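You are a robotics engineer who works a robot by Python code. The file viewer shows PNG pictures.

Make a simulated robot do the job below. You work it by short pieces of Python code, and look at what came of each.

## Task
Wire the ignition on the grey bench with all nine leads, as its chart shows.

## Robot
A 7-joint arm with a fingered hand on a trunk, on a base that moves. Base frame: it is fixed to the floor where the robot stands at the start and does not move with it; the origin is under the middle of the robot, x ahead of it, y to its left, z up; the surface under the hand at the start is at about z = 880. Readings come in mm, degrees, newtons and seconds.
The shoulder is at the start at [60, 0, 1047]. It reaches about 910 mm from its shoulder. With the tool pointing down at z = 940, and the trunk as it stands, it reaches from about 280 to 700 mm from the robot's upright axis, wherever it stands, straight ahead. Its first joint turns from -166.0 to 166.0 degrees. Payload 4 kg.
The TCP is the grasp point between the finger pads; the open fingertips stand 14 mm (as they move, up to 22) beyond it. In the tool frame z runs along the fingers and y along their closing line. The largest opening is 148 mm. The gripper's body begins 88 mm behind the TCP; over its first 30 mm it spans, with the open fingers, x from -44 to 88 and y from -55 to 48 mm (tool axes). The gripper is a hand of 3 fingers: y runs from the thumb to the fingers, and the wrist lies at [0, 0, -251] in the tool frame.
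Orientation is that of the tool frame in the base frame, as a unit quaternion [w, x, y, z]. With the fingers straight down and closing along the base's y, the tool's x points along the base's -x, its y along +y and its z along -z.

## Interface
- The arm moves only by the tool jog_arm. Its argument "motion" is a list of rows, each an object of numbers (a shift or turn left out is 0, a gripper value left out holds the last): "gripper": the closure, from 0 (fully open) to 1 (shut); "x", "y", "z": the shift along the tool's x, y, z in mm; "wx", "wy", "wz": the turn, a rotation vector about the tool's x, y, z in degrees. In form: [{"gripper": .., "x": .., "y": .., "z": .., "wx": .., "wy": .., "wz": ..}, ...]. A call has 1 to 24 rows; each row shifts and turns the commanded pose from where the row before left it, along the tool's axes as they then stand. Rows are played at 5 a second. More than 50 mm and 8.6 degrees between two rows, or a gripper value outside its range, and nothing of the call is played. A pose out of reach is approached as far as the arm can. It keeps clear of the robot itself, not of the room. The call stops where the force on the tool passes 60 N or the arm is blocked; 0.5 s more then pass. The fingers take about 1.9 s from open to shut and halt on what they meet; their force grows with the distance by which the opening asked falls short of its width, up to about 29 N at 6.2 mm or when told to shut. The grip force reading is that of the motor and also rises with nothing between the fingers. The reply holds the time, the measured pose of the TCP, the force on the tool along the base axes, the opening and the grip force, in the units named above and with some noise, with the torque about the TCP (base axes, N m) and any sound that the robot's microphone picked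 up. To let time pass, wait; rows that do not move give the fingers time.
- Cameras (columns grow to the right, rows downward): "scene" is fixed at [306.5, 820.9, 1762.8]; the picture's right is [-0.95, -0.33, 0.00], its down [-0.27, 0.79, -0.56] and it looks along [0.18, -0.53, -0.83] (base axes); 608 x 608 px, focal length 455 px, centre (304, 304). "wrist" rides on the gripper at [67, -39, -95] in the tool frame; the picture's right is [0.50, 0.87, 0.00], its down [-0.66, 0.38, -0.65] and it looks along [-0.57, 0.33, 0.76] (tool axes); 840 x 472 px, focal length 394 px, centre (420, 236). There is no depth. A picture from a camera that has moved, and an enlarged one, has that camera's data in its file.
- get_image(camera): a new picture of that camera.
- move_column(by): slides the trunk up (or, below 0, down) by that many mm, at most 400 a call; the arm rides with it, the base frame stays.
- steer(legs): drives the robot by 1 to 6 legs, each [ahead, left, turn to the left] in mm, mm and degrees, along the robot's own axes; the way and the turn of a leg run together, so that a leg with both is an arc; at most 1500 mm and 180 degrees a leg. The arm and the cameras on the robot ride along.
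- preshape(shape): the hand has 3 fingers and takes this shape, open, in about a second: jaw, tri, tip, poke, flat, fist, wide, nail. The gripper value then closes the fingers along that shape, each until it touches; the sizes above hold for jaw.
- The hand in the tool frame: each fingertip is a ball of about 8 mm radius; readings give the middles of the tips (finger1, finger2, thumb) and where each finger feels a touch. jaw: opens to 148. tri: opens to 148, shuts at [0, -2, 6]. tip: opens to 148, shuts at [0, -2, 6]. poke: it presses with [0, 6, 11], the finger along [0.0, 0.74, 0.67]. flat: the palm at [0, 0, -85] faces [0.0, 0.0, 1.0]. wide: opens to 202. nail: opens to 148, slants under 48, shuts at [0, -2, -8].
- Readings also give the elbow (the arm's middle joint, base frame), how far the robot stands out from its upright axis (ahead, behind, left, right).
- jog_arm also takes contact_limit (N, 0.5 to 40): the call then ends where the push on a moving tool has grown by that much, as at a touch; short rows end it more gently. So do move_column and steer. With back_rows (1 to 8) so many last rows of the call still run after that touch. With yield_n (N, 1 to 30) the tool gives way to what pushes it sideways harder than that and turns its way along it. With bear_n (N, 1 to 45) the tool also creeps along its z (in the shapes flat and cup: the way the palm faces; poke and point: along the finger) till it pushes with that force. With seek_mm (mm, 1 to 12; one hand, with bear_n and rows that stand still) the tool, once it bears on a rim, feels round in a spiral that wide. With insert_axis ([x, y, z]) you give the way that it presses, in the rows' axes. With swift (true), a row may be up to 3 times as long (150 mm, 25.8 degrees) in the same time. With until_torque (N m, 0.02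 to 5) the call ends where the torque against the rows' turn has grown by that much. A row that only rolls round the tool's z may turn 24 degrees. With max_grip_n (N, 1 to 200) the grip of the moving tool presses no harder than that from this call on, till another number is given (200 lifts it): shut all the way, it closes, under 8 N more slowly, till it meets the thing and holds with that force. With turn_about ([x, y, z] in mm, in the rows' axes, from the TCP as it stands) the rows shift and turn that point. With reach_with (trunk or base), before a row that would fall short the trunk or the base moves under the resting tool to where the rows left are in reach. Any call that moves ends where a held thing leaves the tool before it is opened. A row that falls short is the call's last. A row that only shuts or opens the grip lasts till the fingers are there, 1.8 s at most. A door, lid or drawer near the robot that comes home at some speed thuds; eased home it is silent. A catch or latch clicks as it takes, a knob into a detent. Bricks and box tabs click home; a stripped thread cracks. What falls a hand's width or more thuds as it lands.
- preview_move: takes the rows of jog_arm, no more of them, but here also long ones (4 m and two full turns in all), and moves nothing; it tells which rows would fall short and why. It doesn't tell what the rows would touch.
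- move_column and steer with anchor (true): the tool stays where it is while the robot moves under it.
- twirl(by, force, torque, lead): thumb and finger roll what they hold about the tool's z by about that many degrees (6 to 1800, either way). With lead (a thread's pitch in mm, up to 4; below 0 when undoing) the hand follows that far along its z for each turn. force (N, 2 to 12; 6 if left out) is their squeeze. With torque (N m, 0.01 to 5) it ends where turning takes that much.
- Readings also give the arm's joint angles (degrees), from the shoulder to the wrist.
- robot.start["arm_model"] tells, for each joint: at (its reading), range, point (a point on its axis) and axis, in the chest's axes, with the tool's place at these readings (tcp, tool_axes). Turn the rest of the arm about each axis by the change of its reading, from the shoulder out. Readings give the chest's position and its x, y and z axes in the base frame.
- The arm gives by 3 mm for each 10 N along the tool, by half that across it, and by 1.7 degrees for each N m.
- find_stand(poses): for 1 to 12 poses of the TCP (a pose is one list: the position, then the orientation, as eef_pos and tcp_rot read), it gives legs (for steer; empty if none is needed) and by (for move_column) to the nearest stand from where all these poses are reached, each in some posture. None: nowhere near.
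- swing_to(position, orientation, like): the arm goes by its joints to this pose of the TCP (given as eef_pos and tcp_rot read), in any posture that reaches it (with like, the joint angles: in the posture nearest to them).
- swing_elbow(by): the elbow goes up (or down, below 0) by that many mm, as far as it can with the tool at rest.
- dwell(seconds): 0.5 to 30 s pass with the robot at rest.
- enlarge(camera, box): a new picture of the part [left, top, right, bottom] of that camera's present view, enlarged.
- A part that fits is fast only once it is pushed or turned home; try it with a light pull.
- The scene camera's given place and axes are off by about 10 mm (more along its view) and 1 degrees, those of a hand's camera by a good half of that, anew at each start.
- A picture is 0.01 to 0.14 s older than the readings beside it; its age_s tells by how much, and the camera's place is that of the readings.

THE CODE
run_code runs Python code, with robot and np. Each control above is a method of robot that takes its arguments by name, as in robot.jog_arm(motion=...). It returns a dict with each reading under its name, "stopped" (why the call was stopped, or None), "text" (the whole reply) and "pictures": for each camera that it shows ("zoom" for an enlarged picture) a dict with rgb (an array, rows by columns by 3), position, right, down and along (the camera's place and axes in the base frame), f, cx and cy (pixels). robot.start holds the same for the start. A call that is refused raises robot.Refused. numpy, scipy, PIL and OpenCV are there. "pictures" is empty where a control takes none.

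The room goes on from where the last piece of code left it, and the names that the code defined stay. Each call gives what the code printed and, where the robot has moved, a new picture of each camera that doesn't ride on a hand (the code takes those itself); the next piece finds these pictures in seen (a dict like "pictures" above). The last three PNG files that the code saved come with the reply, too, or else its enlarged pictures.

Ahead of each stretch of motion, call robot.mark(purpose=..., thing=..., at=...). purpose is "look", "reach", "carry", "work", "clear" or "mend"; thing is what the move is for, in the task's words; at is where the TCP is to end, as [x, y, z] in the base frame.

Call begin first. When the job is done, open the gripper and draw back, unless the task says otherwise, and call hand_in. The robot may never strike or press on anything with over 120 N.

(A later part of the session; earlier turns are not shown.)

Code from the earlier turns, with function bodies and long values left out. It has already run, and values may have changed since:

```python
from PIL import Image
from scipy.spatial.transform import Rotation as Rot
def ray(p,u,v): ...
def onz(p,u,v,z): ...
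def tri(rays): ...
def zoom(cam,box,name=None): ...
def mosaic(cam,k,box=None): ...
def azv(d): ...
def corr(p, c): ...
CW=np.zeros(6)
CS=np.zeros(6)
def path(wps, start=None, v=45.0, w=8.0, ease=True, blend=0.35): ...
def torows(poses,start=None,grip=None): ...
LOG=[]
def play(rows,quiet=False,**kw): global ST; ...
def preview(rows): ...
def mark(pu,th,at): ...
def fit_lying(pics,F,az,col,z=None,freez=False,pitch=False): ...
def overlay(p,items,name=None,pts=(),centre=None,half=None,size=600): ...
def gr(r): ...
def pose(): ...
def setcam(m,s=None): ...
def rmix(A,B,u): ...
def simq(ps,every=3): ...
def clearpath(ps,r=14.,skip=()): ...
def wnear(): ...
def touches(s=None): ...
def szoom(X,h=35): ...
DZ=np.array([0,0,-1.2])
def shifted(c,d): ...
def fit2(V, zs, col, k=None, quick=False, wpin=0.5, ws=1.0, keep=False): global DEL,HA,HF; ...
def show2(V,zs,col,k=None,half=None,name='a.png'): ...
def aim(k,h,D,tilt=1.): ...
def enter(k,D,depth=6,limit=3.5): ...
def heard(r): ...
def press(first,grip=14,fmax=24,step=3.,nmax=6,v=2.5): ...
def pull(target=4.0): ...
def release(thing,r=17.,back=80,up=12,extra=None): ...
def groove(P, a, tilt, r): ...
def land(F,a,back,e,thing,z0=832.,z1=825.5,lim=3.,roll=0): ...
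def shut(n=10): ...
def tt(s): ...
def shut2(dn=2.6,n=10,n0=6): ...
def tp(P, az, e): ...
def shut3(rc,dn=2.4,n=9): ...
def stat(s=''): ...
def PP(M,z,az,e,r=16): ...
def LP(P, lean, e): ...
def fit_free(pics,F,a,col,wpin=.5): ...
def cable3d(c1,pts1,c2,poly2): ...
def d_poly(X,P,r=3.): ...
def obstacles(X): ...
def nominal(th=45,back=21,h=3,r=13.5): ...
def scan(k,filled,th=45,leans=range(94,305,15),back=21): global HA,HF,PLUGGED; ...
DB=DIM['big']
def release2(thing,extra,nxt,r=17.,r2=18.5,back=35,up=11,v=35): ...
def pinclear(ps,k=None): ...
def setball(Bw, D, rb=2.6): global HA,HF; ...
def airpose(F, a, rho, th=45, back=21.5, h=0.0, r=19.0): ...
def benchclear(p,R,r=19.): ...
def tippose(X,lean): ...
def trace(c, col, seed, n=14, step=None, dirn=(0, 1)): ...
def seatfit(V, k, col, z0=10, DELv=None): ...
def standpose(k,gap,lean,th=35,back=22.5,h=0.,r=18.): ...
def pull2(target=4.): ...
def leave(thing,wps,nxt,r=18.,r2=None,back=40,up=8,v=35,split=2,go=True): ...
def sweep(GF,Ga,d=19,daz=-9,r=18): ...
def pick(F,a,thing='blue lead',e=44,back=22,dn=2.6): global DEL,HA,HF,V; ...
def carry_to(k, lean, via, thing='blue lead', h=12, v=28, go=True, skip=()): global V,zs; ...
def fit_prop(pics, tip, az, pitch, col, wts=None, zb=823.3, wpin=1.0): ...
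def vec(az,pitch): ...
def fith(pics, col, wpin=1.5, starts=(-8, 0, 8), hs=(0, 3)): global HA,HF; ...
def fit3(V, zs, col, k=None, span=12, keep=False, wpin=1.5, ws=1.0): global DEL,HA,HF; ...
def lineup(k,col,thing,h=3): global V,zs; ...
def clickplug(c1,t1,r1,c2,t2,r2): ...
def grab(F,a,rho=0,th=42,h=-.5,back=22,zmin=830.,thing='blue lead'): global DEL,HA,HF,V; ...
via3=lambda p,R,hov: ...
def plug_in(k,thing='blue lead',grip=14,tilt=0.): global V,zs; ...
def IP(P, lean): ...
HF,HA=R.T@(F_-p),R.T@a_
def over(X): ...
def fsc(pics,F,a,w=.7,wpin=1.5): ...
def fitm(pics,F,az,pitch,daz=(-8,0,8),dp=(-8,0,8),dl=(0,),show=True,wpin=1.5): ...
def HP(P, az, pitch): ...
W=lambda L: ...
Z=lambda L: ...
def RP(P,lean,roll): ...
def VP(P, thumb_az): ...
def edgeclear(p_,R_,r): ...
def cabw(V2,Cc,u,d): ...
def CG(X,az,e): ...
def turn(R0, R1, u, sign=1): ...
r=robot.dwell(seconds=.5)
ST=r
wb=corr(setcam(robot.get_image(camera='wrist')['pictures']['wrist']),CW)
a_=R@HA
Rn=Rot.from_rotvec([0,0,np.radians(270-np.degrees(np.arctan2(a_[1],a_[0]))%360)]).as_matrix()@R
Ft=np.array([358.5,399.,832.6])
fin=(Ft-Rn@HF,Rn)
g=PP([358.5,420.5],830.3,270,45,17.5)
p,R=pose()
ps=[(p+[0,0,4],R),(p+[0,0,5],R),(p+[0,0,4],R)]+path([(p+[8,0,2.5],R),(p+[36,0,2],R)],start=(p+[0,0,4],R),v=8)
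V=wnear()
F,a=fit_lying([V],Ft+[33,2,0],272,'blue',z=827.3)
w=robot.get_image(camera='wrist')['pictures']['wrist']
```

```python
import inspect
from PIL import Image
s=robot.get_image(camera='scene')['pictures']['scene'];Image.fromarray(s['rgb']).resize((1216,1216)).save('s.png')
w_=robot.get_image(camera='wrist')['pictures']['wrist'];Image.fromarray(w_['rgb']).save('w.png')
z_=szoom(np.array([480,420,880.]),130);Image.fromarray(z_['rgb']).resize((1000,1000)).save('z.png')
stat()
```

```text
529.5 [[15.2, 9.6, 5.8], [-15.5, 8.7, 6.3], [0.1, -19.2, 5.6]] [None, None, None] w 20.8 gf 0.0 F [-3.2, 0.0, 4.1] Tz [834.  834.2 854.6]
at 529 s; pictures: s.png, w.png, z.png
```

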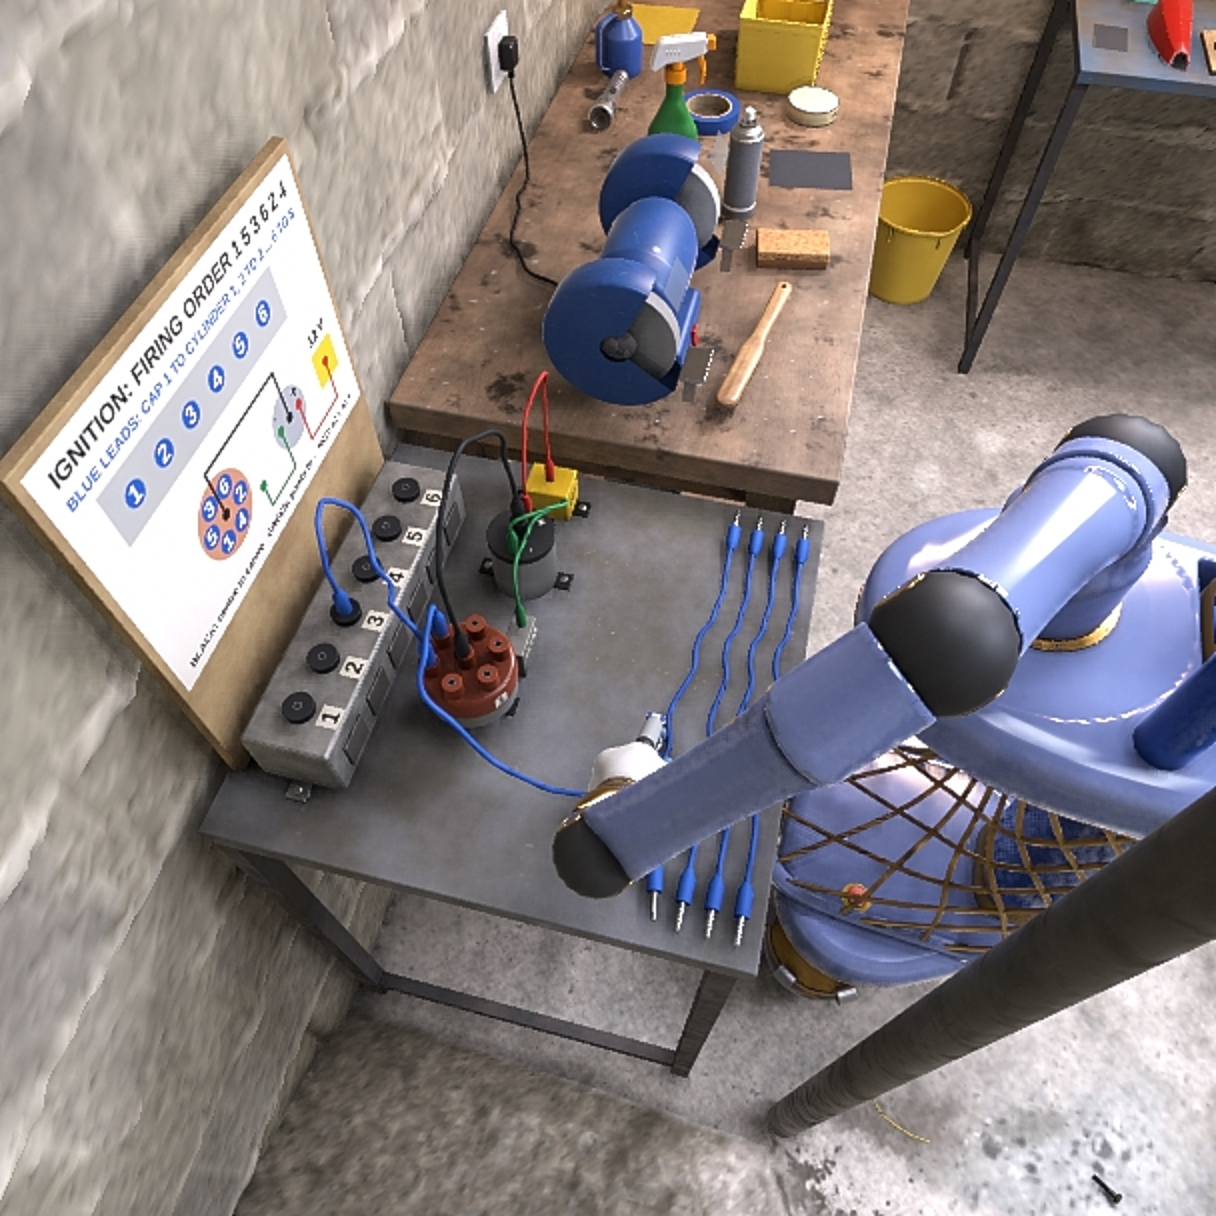

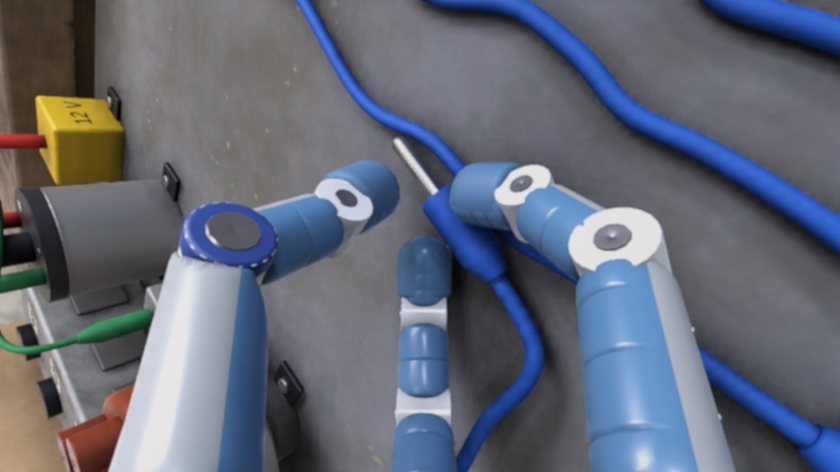

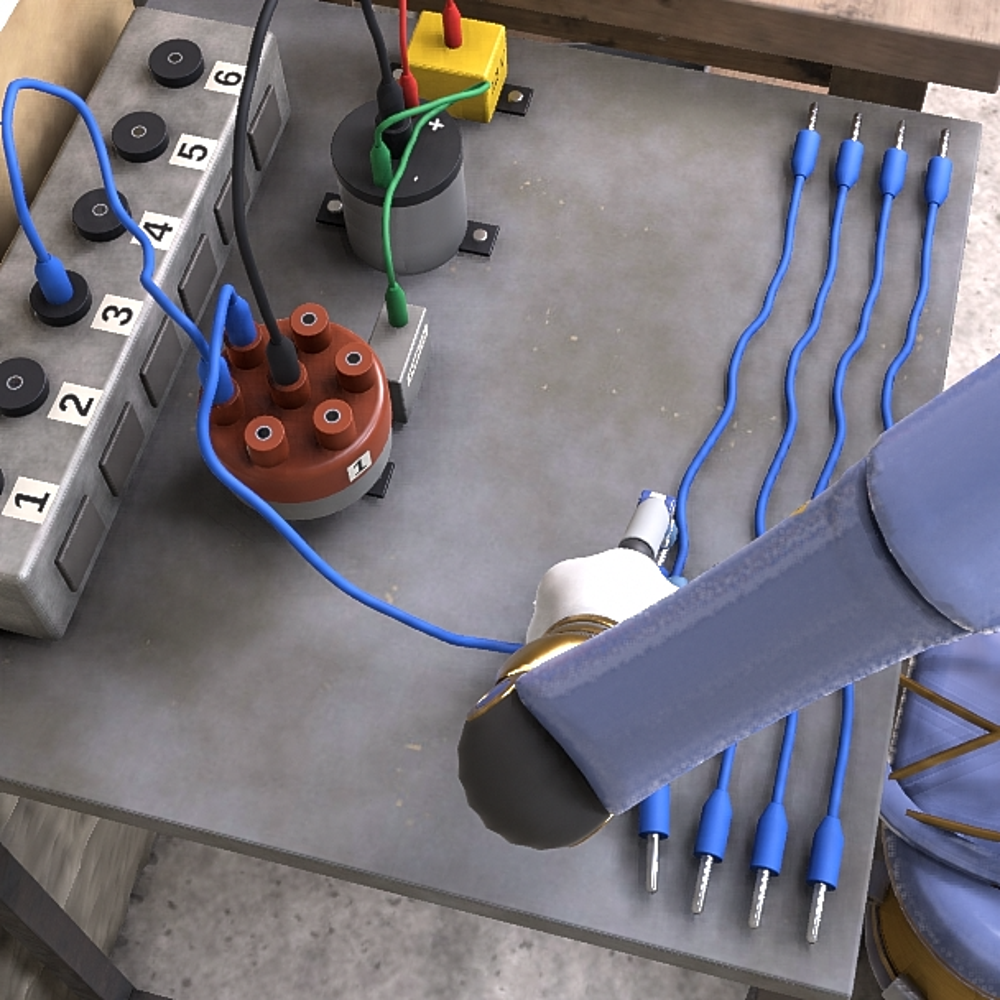

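```python
import linecache
print(ST['joint angles'],[j['range'] for j in robot.start['arm_model']['joints']] if isinstance(robot.start['arm_model'],dict) and 'joints' in robot.start['arm_model'] else robot.start['arm_model'])
def HZ(P,az,e=0):  # hand pointing towards az, e below the horizontal, tool x (camera side) up
    z_=vec(az,-e);x_=vec(az,90-e);return np.array(P,float),np.stack([x_,np.cross(z_,x_),z_],1)
p,R=pose()
g0=VP([396,424,862],176)
ps=path([(p+[0,0,22],R),(np.array([396,424,880.]),rmix(R,g0[1],.6)),g0],v=20,w=8);simq(ps,3)
print()
ps2=path([VP([400,424,900],170),HZ([450,430,960],-10,55),HZ([520,425,990],-10,10),HZ([569,421,985],-10,0)],start=g0,v=25,w=7.5);simq(ps+ps2,4)
```

```text
[-66.3, 68.2, -24.6, 77.2, -5.3, 73.0, -38.2] {'at': [-10.95, -11.83, -19.58, 108.87, -3.97, 82.3, -97.7], 'range': [[-164.0, 164.0], [-84.0, 118.0], [-147.0, 147.0], [2.0, 147.0], [-164.0, 164.0], [-115.0, 115.0], [-172.0, 172.0]], 'point': [[60.0, 0.0, -161.7], [60.0, -0.1, 0.2], [39.7, -4.0, 99.0], [27.7, -18.8, 336.7], [133.8, -35.7, 358.9], [349.8, -64.9, 329.5], [349.8, -64.9, 259.5]], 'axis': [[0.0, 0.0001, -1.0], [-0.19, 0.9818, 0.0001], [-0.2012, -0.039, 0.9788], [0.143, 0.9873, 0.0687], [0.982, -0.1329, -0.1339], [0.1341, 0.991, 0.0001], [0.0, 0.0, -1.0]], 'slides': [False, False, False, False, False, False, False], 'tcp': [349.8, -64.9, 78.8], 'tool_axes': [[-1.0, 0.0, 0.0], [0.0, 1.0, 0.0], [0.0, 0.0, -1.0]]}
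[393.3 418.5 854.5] [-66.  67. -25.  78.  -5.  73. -39.] 0.0 elbow [ 192.2  460.8 1248.4] wrist [ 393.3  596.4 1031.5] cam [326.5 458.1 949.3]
[394.1 420.1 870.7] [-64.  63. -27.  80.   2.  73. -29.] 0.0 elbow [ 200.5  447.1 1271.8] wrist [ 418.5  574.9 1066.8] cam [328.6 468.  962.7]
[395.1 422.2 875.6] [-62.  58. -29.  85.  11.  67. -17.] 0.0 elbow [ 205.4  430.9 1297.8] wrist [ 436.7  537.  1095. ] cam [334.9 479.9 965.6]
[395.9 423.8 877.3] [-62.  53. -31.  94.  21.  58.  -6.] 0.0 elbow [ 201.5  414.6 1326.2] wrist [ 436.4  492.9 1115.2] cam [344.2 489.  967.4]
[396.  424.  868.7] [-62.  48. -33. 104.  32.  45.   3.] 0.0 elbow [ 194.3  400.5 1349.3] wrist [ 417.4  449.  1117.6] cam [354.7 493.2 961.2]
[396. 424. 862.] [-61.  45. -32. 112.  41.  35.   7.] 0.0 elbow [ 190.2  390.7 1362.7] wrist [ 396.  424. 1113.] cam [361.8 493.6 957. ]

[393.3 418.5 854.5] [-66.  67. -25.  78.  -5.  73. -39.] 0.0 elbow [ 192.2  460.8 1248.4] wrist [ 393.3  596.4 1031.5] cam [326.5 458.1 949.3]
[394.4 420.8 872.4] [-63.  61. -28.  81.   5.  72. -25.] 0.0 elbow [ 203.2  441.8 1279.7] wrist [ 426.5  563.3 1076.5] cam [330.3 472.1 963.4]
[395.7 423.4 877.9] [-62.  54. -31.  91.  17.  62. -10.] 0.0 elbow [ 203.4  419.8 1317.2] wrist [ 438.6  508.  1110.3] cam [340.9 486.4 967.7]
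[396.  424.  868.7] [-62.  48. -33. 104.  32.  45.   3.] 0.0 elbow [ 194.3  400.5 1349.3] wrist [ 417.4  449.  1117.6] cam [354.7 493.2 961.2]
[397.3 424.  874.3] [-63.  44. -33. 112.  40.  36.   9.] 0.0 elbow [ 184.3  388.6 1368.5] wrist [ 397.3  424.  1125.3] cam [365.4 494.7 969.3]
[411.5 425.4 913.8] [-69.  38. -41. 117.  46.  31.  27.] 0.0 elbow [ 152.4  377.  1395.3] wrist [ 376.5  409.1 1161.8] cam [ 397.6  496.6 1012.6]
[427.  427.2 932.4] [-79.  37. -48. 123.  56.  20.  47.] 0.0 elbow [ 116.9  384.  1401.5] wrist [ 341.4  410.2 1167.7] cam [ 427.2  489.1 1038.3]
[442.6 429.1 951.1] [-95.  46. -62. 124.  63.  18.  77.] 0.0 elbow [  58.8  428.2 1367.5] wrist [ 314.6  435.7 1166.9] cam [ 449.5  475.7 1064.3]
[474.  428.3 970.3] [-105.   61.  -68.  124.   70.    7.   96.] 0.0 elbow [   5.   471.4 1297.9] wrist [ 283.5  461.9 1130.2] cam [ 450.7  472.  1082.4]
[522.3 424.8 988.7] [-104.   80.  -63.  120.   81.  -19.  102.] 0.0 elbow [  -3.1  503.  1191.5] wrist [ 279.2  467.7 1034. ] cam [ 449.   477.3 1071.8]
[569. 421. 985.] [-98.  90. -62. 111.  87. -27. 102.] 0.0 elbow [  35.3  509.4 1132.2] wrist [321.8 464.6 985. ] cam [ 482.2  475.9 1052. ]
at 529 s; pictures: none, as the robot has not moved
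```

```python
p,R=pose()
g0=VP([394,424,858],176)
ps=path([(p+[0,0,20],R),(np.array([394,424,872.]),rmix(R,g0[1],.6)),g0],v=16,w=8)
rows=torows(ps,grip=lambda u:gr(19+8*min(max(u-.15,0)*2,1)));t=preview(rows)
if 'every row' in t:
    mark('reach','blue lead',g0[0]);play(rows,quiet=True);stat('over')
    w=robot.get_image(camera='wrist')['pictures']['wrist'];Image.fromarray(w['rgb']).resize((1260,708),Image.LANCZOS).save('b.png')
    V=corr(setcam(mosaic('wrist',2)),CW)
    F,a=fit_lying([V],np.array([391.3,408.4,828.3]),266,'blue',z=828.3);overlay(V,[(F,a,DB)],'a.png',centre=F-a*10,half=50)
    z=zoom('scene',[160,270,370,480]);Image.fromarray(z['rgb']).resize((1000,1000),Image.LANCZOS).save('c.png')
    print(ST['joint angles'])
```

```text
preview: every row is in reach
fingertips at the last pose, as now bent (base frame): [[406.0, 438.0, 850.0], [403.0, 407.0, 850.0], [376.0, 425.0, 850.0]]
over 532.9 [[23.9, 13.7, 6.4], [-23.2, 12.7, 5.9], [-0.4, -27.3, 5.9]] [None, None, None] w 36.3 gf 0.1 F [-0.7, 0.0, 0.3] Tz [850.4 851.  851. ]  
blue face [393.  411.5 828.3] az 265.1 pitch 0.0 score 0.74
[-61.2, 45.7, -31.2, 111.7, 41.1, 34.2, 6.5]
at 533 s; pictures: scene, b.png, a.png, c.png
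```

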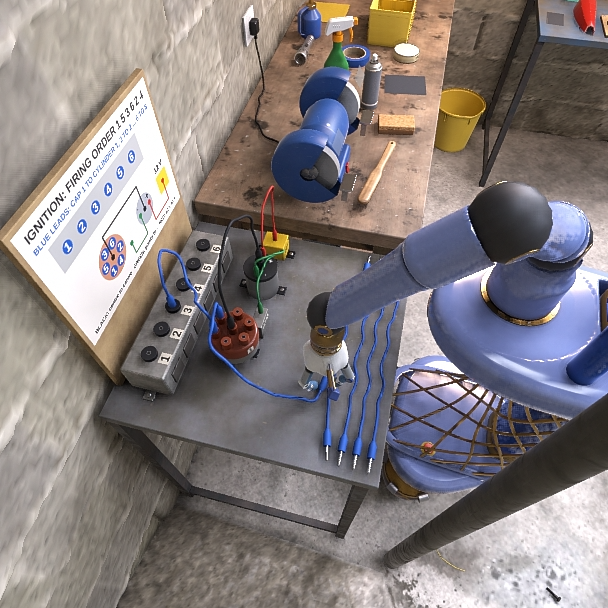

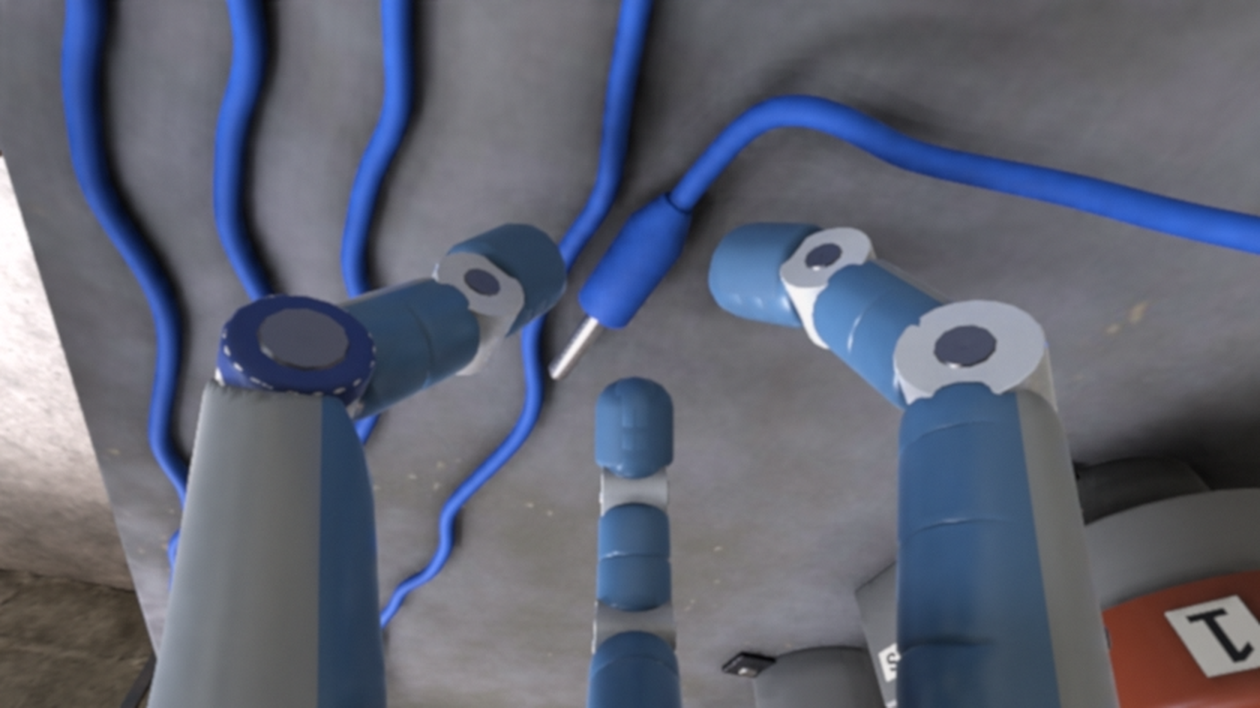

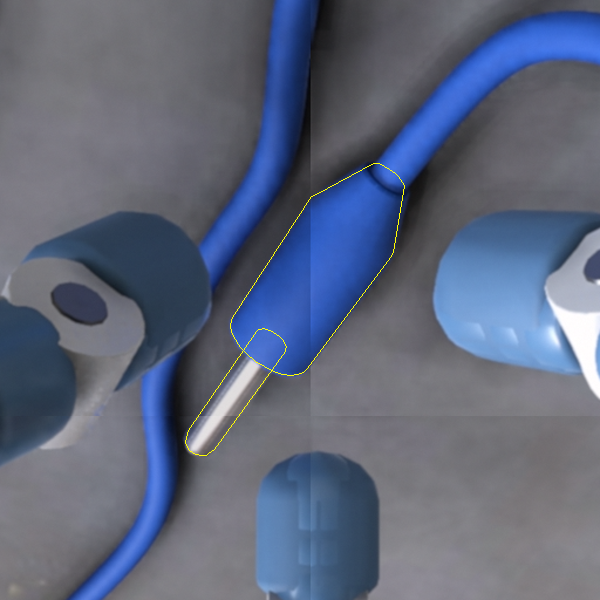

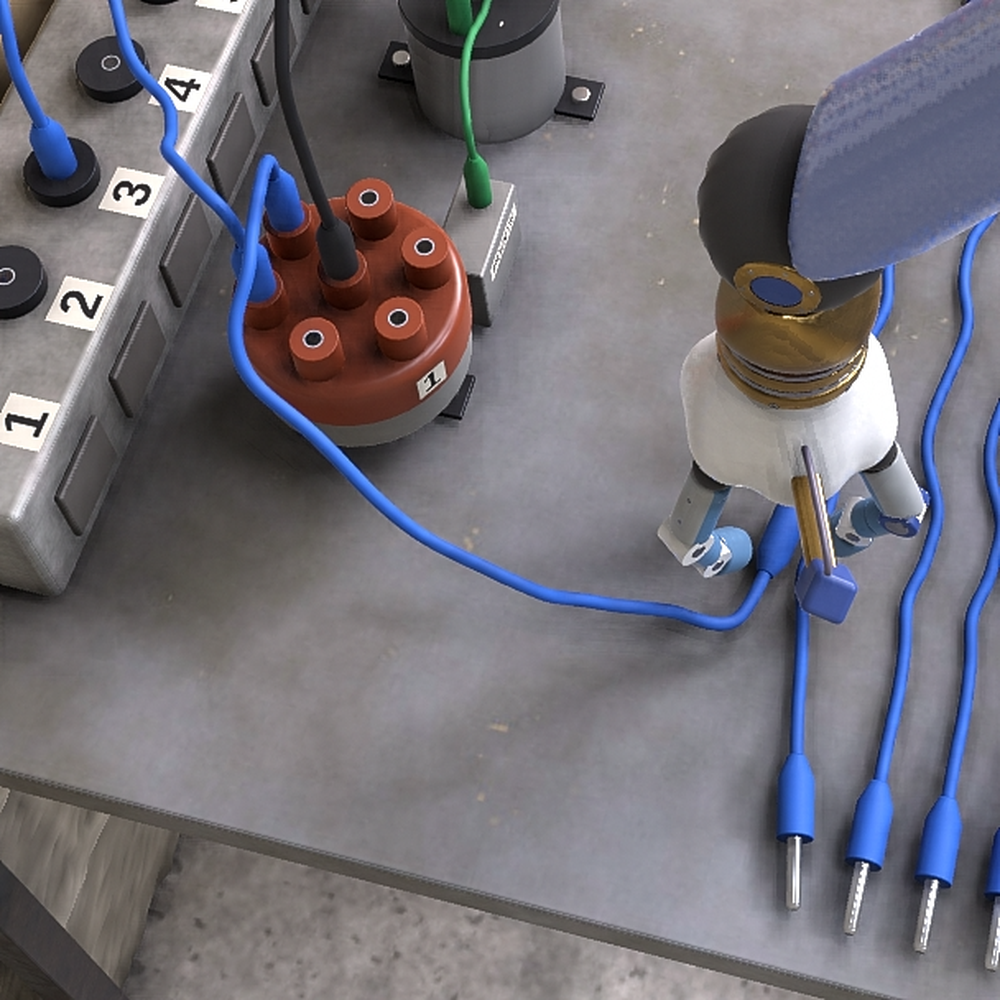

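```python
wb=corr(setcam(w),CW)
L=np.array([onz(wb,x/1.5,y/1.5,823.5) for x,y in[(635,0),(622,100),(610,170),(598,208),(568,255),(535,330),(535,390),(515,440),(455,510)]])
for X in L: print(X.round(1),'behind face',round((F-X)@a,1),'lateral',round(np.cross(a,X-F)[2],1))
zc=shifted(corr(z,CS),-DZ)
C6=cable3d(wb,[(x/1.5,y/1.5) for x,y in[(680,200),(740,135),(795,110),(900,155),(1060,185),(1240,228)]],zc,np.array([(765,570),(740,612),(715,622),(670,610),(550,597),(430,540),(330,450)])*zc['rgb'].shape[0]/1000)
```

```text
[368.9 478.9 823.5] behind face 65.1 lateral -29.7
[374.7 460.7 823.5] behind face 47.4 lateral -22.3
[379.  445.1 823.5] behind face 32.2 lateral -16.8
[380.4 434.9 823.5] behind face 22.2 lateral -14.5
[378.8 419.1 823.5] behind face 6.4 lateral -14.8
[379.6 391.5 823.5] behind face -21.1 lateral -11.6
[388.  368.4 823.5] behind face -43.4 lateral -1.3
[390.  342.5 823.5] behind face -69.0 lateral 2.9
[382.3 292.1 823.5] behind face -119.9 lateral -0.5
[397.3 446.  824.2] 0.1
[401.2 466.  825.7] 0.0
[410.  474.7 824.7] 1.1
[427.5 480.6 840.4] 0.0
[443.2 492.1 861.3] 0.1
[469.2 500.5 869.1] 0.0
at 533 s; pictures: none, as the robot has not moved
```

```python
GF,Ga=F.copy(),a.copy();azp=np.degrees(np.arctan2(Ga[1],Ga[0]))%360;exl=azv(azp+90)  # towards the fingers (+x)
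print(exl)
M=GF-Ga*16.5
def JP(lat,ztip): return VP(np.r_[(M+exl*lat)[:2],ztip+6],azp-90)
wps=[JP(5.5,838),JP(8,836),JP(24.5,835.5),JP(26.5,829.6)]
ps=path(wps,v=6,w=4,blend=.25)
mark('reach','blue lead',ps[-1][0]);r_=play(torows(ps,grip=gr(27)),quiet=True,contact_limit=5);stat('swept')
V=corr(setcam(mosaic('wrist',2)),CW)
F,a=fit_lying([V],GF+exl*15,azp,'blue',z=828.3);overlay(V,[(F,a,DB)],'a.png',centre=F-a*10,half=50)
p,R=pose();print('TCP behind face',(F-p)@a,'lateral',np.cross(a,p-F)[2])
w=robot.get_image(camera='wrist')['pictures']['wrist'];Image.fromarray(w['rgb']).resize((1260,708),Image.LANCZOS).save('b.png')
```

```text
[ 1.  -0.1  0. ]
swept 535.2 [[23.9, 13.7, 6.4], [-23.2, 12.7, 5.9], [-0.4, -27.3, 5.9]] [None, [-23.6, 12.2, 15.1], [-2.3, -26.8, 12.8]] w 36.9 gf 0.1 F [-0.2, -0.8, 3.7] Tz [829.8 830.  830. ]  
blue face [407.5 410.6 828.3] az 269.9 pitch 0.0 score 0.61
TCP behind face 15.451478531696486 lateral 12.514884622363525
at 535 s; pictures: scene, a.png, b.png
```

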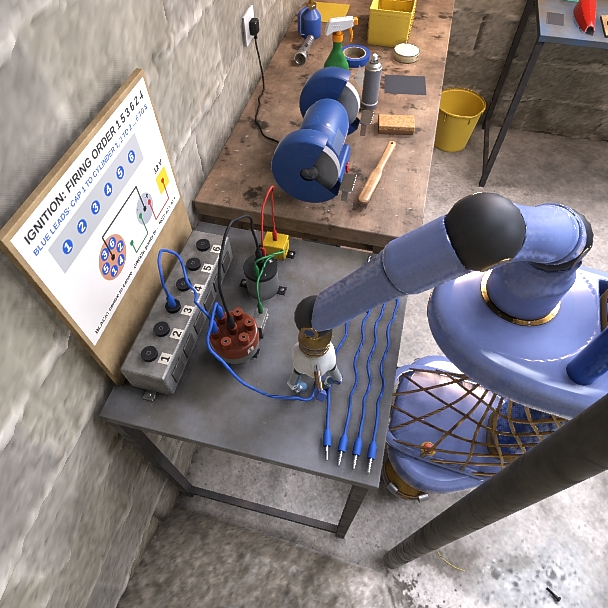

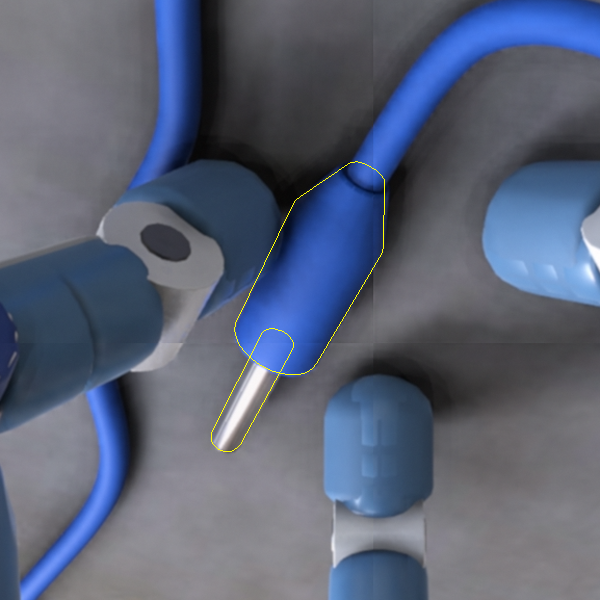

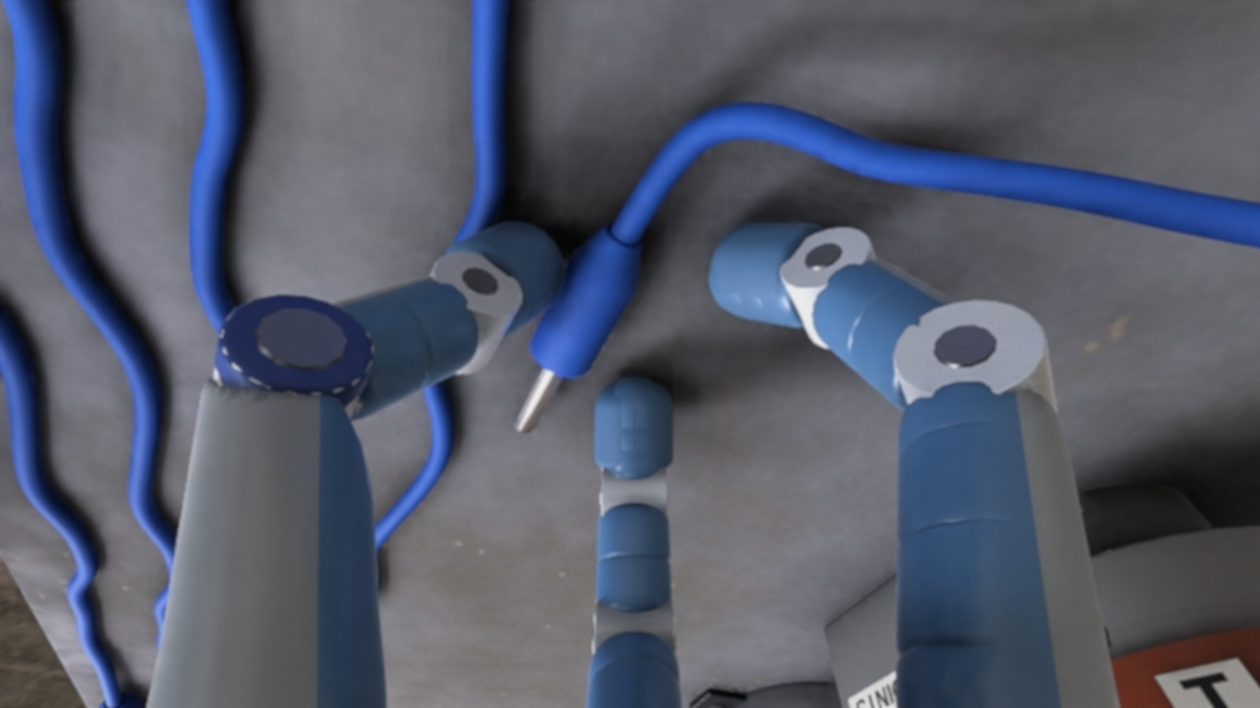

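```python
p,R=pose();mark('reach','blue lead',p)
ps=[(p-exl*d+[0,0,.7],R) for d in(2.,4.)]
rows=torows(ps);rows[0]['gripper']=gr(24);rows[1]['gripper']=gr(21.5)
play(rows+[dict(gripper=gr(14.5)),dict(),dict()],quiet=True,max_grip_n=9);stat('shut')
V=corr(setcam(mosaic('wrist',4,[280,70,490,306])),CW);p,R=pose()
F,a=fit_lying([V],p+azv(azp)*15.5-exl*4.3,azp,'blue',z=828.3);overlay(V,[(F,a,DB)],'a.png',centre=F-a*5,half=45)
HF=R.T@(F-p);HA=R.T@a;DEL=DZ.copy();print(HF,HA.round(3),touches(ST) if 0 else '')
```

```text
shut 536.8 [[12.0, 8.4, 4.4], [-11.6, 8.7, 4.4], [-0.1, -18.0, 4.6]] [[10.4, 2.4, 5.0], [-11.0, 2.1, 4.4], [0.3, -12.6, 6.2]] w 23.9 gf 6.0 F [-0.1, 0.0, 1.7] Tz [832.7 832.5 832.3]  
blue face [409.4 411.3 828.3] az 262.5 pitch -0.0 score 0.41
[-15.5  -5.8   8.5] [-1.  -0.1 -0. ]
at 537 s; pictures: scene, a.png
```

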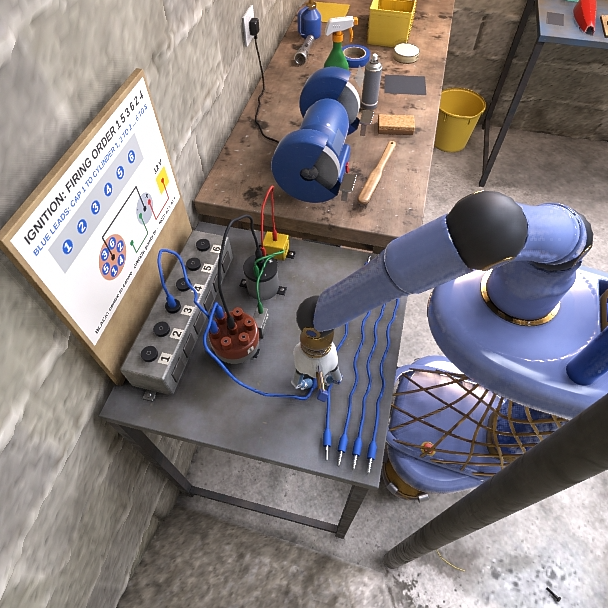

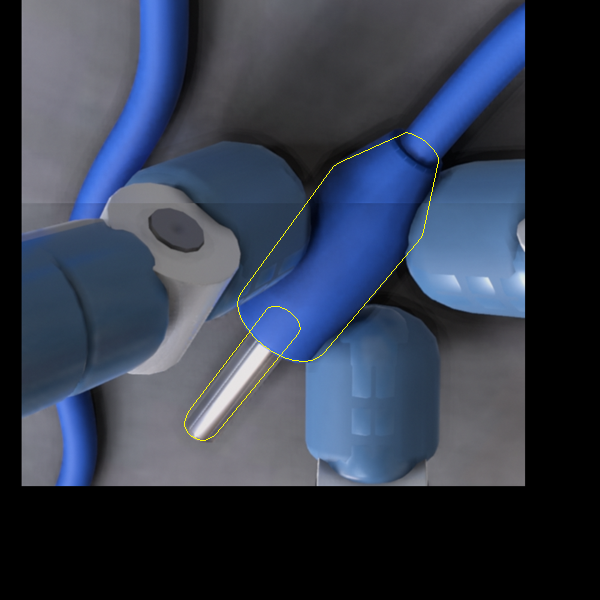

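```python
V0=V;p,R=pose()
hov=HZ([569,421,988],-10,0)
wps=[(p+[0,0,22],R),(np.array([435,436,905.]),rmix(R,hov[1],.25)),(np.array([480,440,965.]),rmix(R,hov[1],.7))]
ps=path(wps,v=22,w=7);simq(ps,4);clearpath(ps,16,skip=('cable blue6',));rows=torows(ps);t=preview(rows)
if 'every row' in t:
    mark('carry','blue lead',wps[-1][0]);play(rows,quiet=True);stat('up')
    V=corr(setcam(mosaic('wrist',4,[280,70,490,306])),CW);p,R=pose()
    overlay(V,[(p+R@HF,R@HA,DB)],'a.png',centre=p+R@(HF-HA*5),half=45)
    w=robot.get_image(camera='wrist')['pictures']['wrist'];Image.fromarray(w['rgb']).resize((1260,708),Image.LANCZOS).save('b.png')
    z=zoom('scene',[160,270,370,480]);Image.fromarray(z['rgb']).resize((1000,1000),Image.LANCZOS).save('c.png')
```

```text
[416.3 426.2 847.8] [-58.  48. -30. 108.  41.  35.   6.] 0.0 elbow [ 208.   394.  1347.8] wrist [ 415.1  424.3 1098.8] cam [382.3 495.4 943.2]
[431.  433.8 894.8] [-49.  34. -17. 123.  58.   8.  -0.] 0.0 elbow [ 197.5  330.2 1407.2] wrist [ 358.4  390.3 1131.1] cam [387.2 492.6 993. ]
[452.  437.5 927.6] [-20.  32.  21. 134.  37. -33.  31.] 0.0 elbow [ 239.7  257.7 1413.4] wrist [ 298.1  375.9 1116.1] cam [ 394.   487.8 1023.2]
[474.4 439.5 957.5] [-25.  40.  23. 136.  39. -66.  51.] 0.0 elbow [ 262.7  287.9 1382.7] wrist [ 257.4  395.2 1075.7] cam [ 402.3  486.8 1044.7]
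[480. 440. 965.] [-27.  43.  24. 135.  41. -73.  55.] 0.0 elbow [ 268.5  299.6 1371.1] wrist [ 251.9  405.3 1063.8] cam [ 404.8  487.5 1049.4]
clearance [107, 108, 105, 103, 100, 97, 96, 94, 91, 88, 86, 84, 82, 80, 79]
[(79.0, 'tcap1', 'f2-tip'), (81.1, 'cap', 'f2-tip'), (91.1, 'tcap4', 'f2-tip')]
preview: every row is in reach
fingertips at the last pose, as now bent (base frame): [[490.0, 437.0, 974.0], [482.0, 428.0, 953.0], [480.0, 457.0, 956.0]]
up 539.0 [[7.1, 2.6, 2.1], [-7.4, 4.5, 3.1], [0.2, -9.9, 3.2]] [None, None, None] w 14.0 gf 8.4 F [0.0, -1.0, -0.5] Tz [916.4 909.7 908.5] stopped in row 9: the held thing left the tool; the commanded pose is now the measured one
at 539 s; pictures: scene, a.png, b.png, c.png
```

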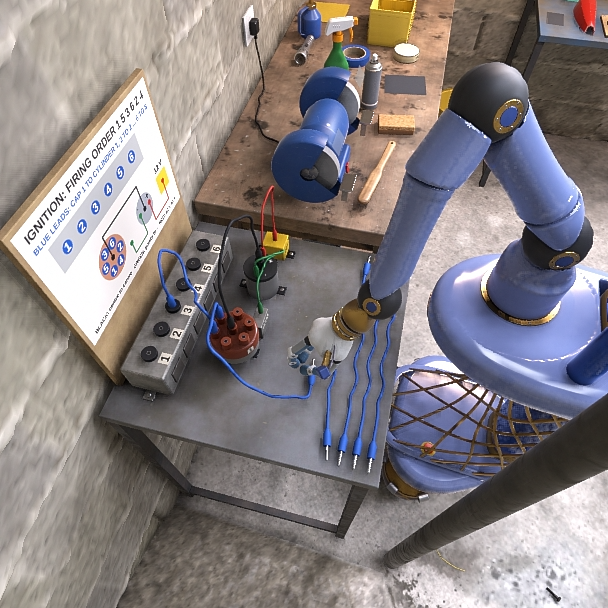

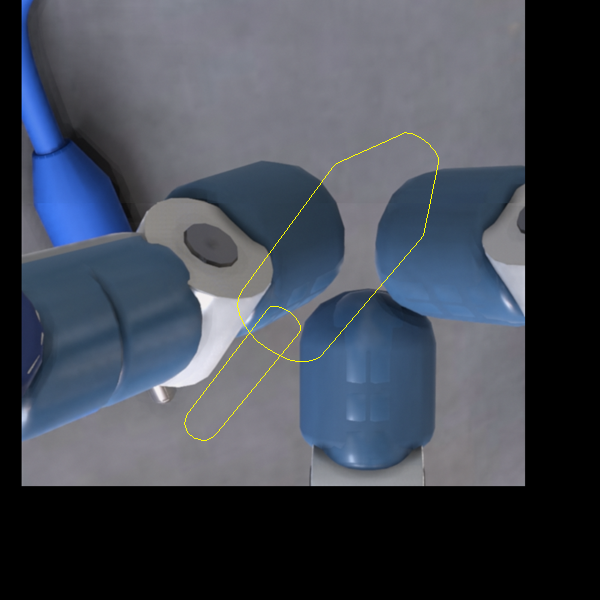

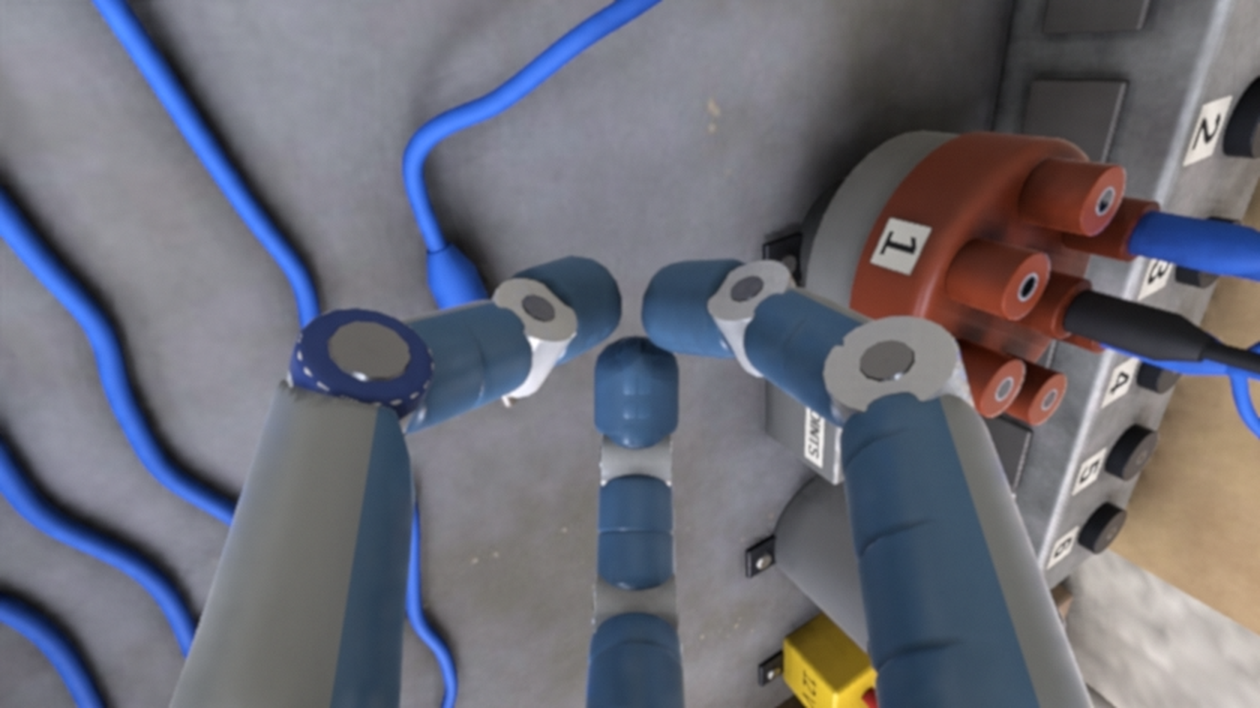

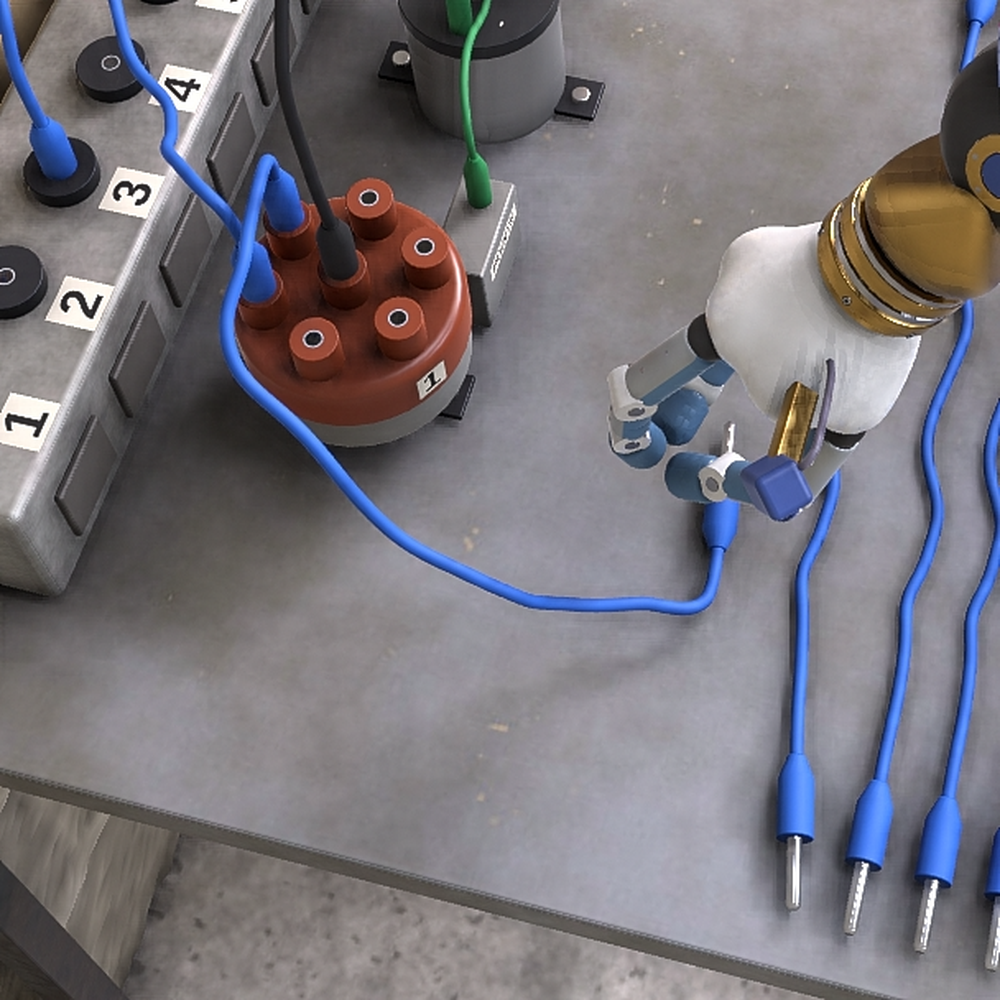

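```python
wb=corr(setcam(w),CW);zc=shifted(corr(z,CS),-DZ);sz=zc['rgb'].shape[0]/1000
tip,e=tri([ray(wb,508/1.5,403/1.5),ray(zc,731*sz,424*sz)]);bt,e2=tri([ray(wb,437/1.5,250/1.5),ray(zc,716*sz,546*sz)]);print(tip,bt,e,e2,np.linalg.norm(tip-bt))
C6=cable3d(wb,[(x/1.5,y/1.5) for x,y in[(437,250),(424,210),(413,165),(435,130),(500,100),(570,48),(640,5)]],zc,np.array([(716,546),(713,585),(703,603),(680,607),(620,603),(535,603),(420,548),(330,455)])*sz)
for r_ in LOG:
    if np.array(r_['fingertips'])[:,2].min()<0: print(r_['clock'],r_['fingertips'],r_['gripper_width'])
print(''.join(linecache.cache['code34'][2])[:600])
```

```text
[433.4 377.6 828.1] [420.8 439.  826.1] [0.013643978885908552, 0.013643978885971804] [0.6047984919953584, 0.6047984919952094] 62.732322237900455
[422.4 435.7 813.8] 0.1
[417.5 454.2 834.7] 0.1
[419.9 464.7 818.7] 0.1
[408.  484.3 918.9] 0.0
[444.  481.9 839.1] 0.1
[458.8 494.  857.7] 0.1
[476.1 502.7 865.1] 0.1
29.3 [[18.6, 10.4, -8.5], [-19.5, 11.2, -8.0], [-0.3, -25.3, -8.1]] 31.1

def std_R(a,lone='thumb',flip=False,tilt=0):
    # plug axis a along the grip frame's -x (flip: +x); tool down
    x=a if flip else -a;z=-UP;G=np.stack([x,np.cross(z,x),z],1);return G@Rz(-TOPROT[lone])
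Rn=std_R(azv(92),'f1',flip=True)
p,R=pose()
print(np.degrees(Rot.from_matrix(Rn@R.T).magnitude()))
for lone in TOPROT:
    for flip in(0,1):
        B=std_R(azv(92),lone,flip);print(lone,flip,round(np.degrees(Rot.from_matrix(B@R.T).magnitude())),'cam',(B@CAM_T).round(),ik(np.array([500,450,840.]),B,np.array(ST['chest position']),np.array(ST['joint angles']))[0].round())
at 539 s; pictures: none, as the robot has not moved
```

```python
zs=szoom(np.array([427,410,828.]),28);GF,Ga=fit_lying([shifted(zs,-DZ),wb],np.array([427.,405,828.3]),281,'blue',z=828.3)
azp=np.degrees(np.arctan2(Ga[1],Ga[0]))%360;exl=azv(azp+90);M=GF-Ga*14.5
p,R=pose();g=VP(np.r_[(M+exl*6.5)[:2],885],azp-90)
ps=path([g],v=20,w=8);rows=torows(ps,grip=lambda u:gr(20+50*u));t=preview(rows)
if 'every row' in t:
    mark('mend','blue lead',g[0]);play(rows,quiet=True);ST=robot.preshape(shape='nail');stat('nail')
    g=VP(np.r_[(M+exl*6.5)[:2],842],azp-90);ps=path([g],v=6);rows=torows(ps,grip=lambda u:min(.83,.12+u*.95))
    play(rows+[dict()],quiet=True,contact_limit=4);stat('over')
    V=corr(setcam(mosaic('wrist',2)),CW)
    F,a=fit_lying([V],GF,azp,'blue',z=828.3);overlay(V,[(F,a,DB)],'a.png',centre=F-a*10,half=60)
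    p,R=pose();print('TCP behind face',(F-p)@a,'lateral',np.cross(a,p-F)[2])
    z=szoom(M+[0,0,15],30);Image.fromarray(z['rgb']).resize((900,900),Image.LANCZOS).save('c.png')
```

```text
blue face [424.2 421.4 828.3] az 282.0 pitch 0.0 score 0.22
preview: every row is in reach
fingertips at the last pose, as now bent (base frame): [[429.0, 444.0, 883.0], [432.0, 430.0, 882.0], [417.0, 434.0, 882.0]]
nail 542.4 [[71.2, 40.5, 6.8], [-71.1, 41.4, 6.4], [0.2, -82.3, 5.7]] [None, None, None] w 146.8 gf 0.1 F [-0.3, -0.2, 0.2] Tz [877.  877.5 878.2]  
over 545.0 [[17.6, 9.3, -8.0], [-16.7, 10.5, -8.6], [0.2, -22.3, -7.8]] [None, None, None] w 26.9 gf 1.3 F [0.1, 0.3, 0.3] Tz [850.5 851.2 850.3]  
blue face [425.4 427.3 828.3] az 273.4 pitch 0.0 score 0.15
TCP behind face 8.763815628669514 lateral 3.8438797358303654
at 545 s; pictures: scene, a.png, c.png
```

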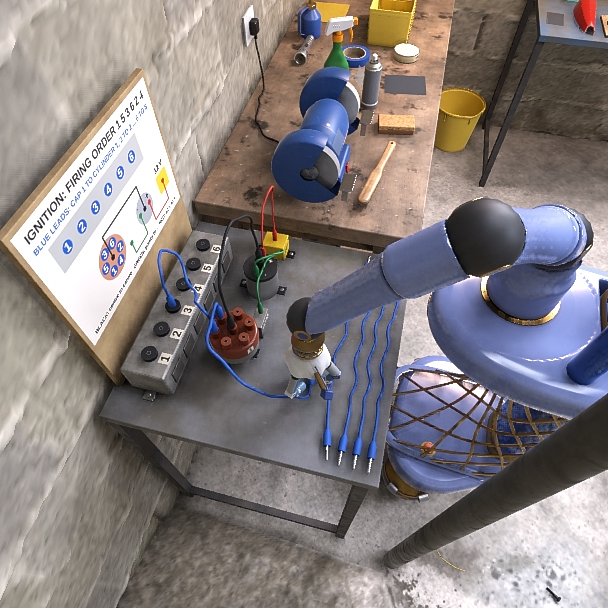

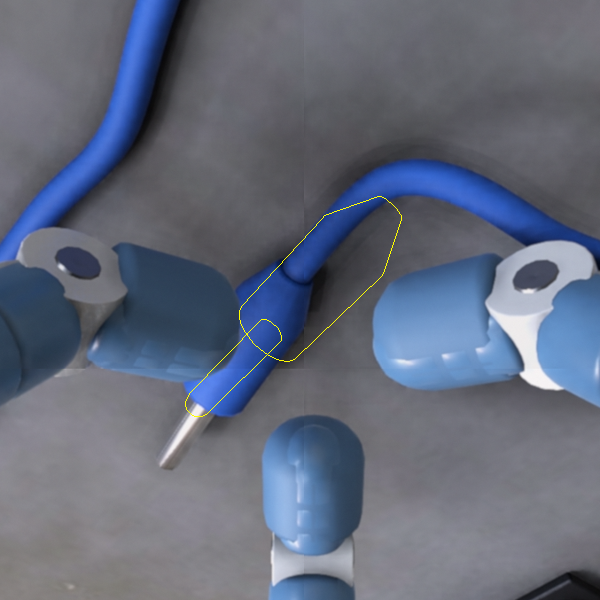

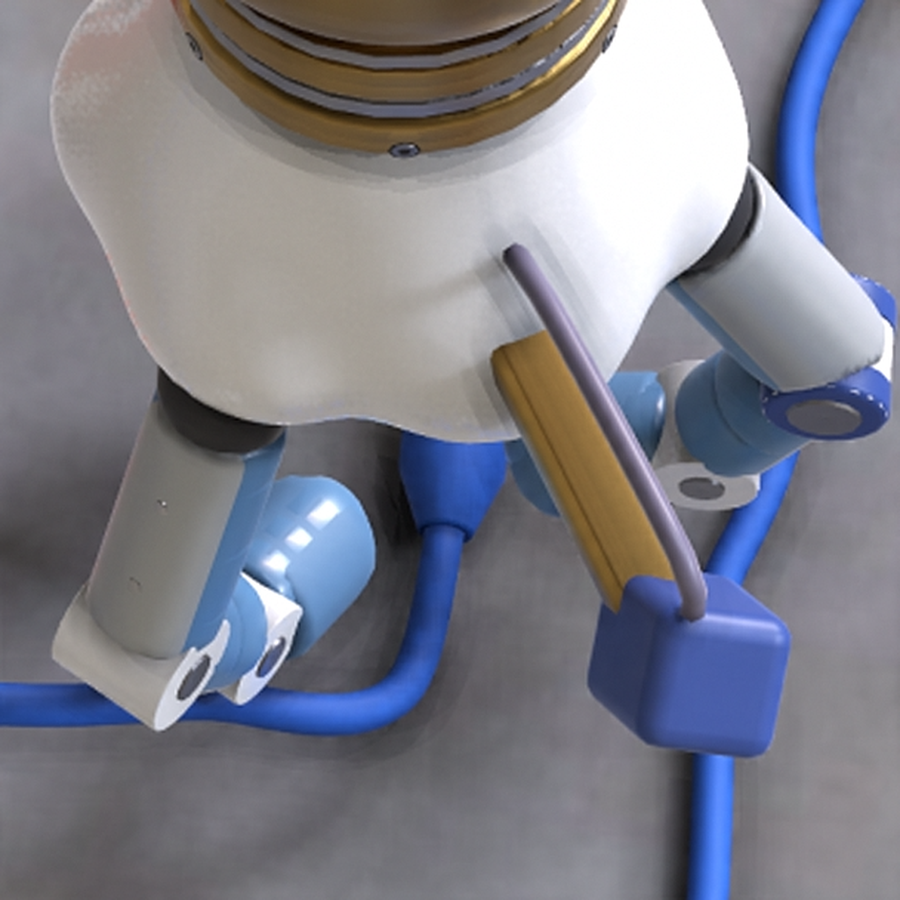

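```python
F,a=fit_free([V],np.array([427.4,407,828.3]),azv(281.5),'blue',wpin=1.5)
overlay(V,[(np.array([427.4,407,828.3]),azv(281.5),DB),(F,a,DB)],'a.png',centre=F-a*10,half=50)
Vn=corr(setcam(mosaic('wrist',4,[280,70,490,306])),CW);Image.fromarray(Vn['rgb']).save('b.png');print(Vn['rgb'].shape)
```

```text
blue face [427.4 406.2 827.6] az -78.0 pitch 1.8 score 1.95 tip [433.6 376.9 828.5]
(944, 840, 3)
at 545 s; pictures: a.png, b.png
```

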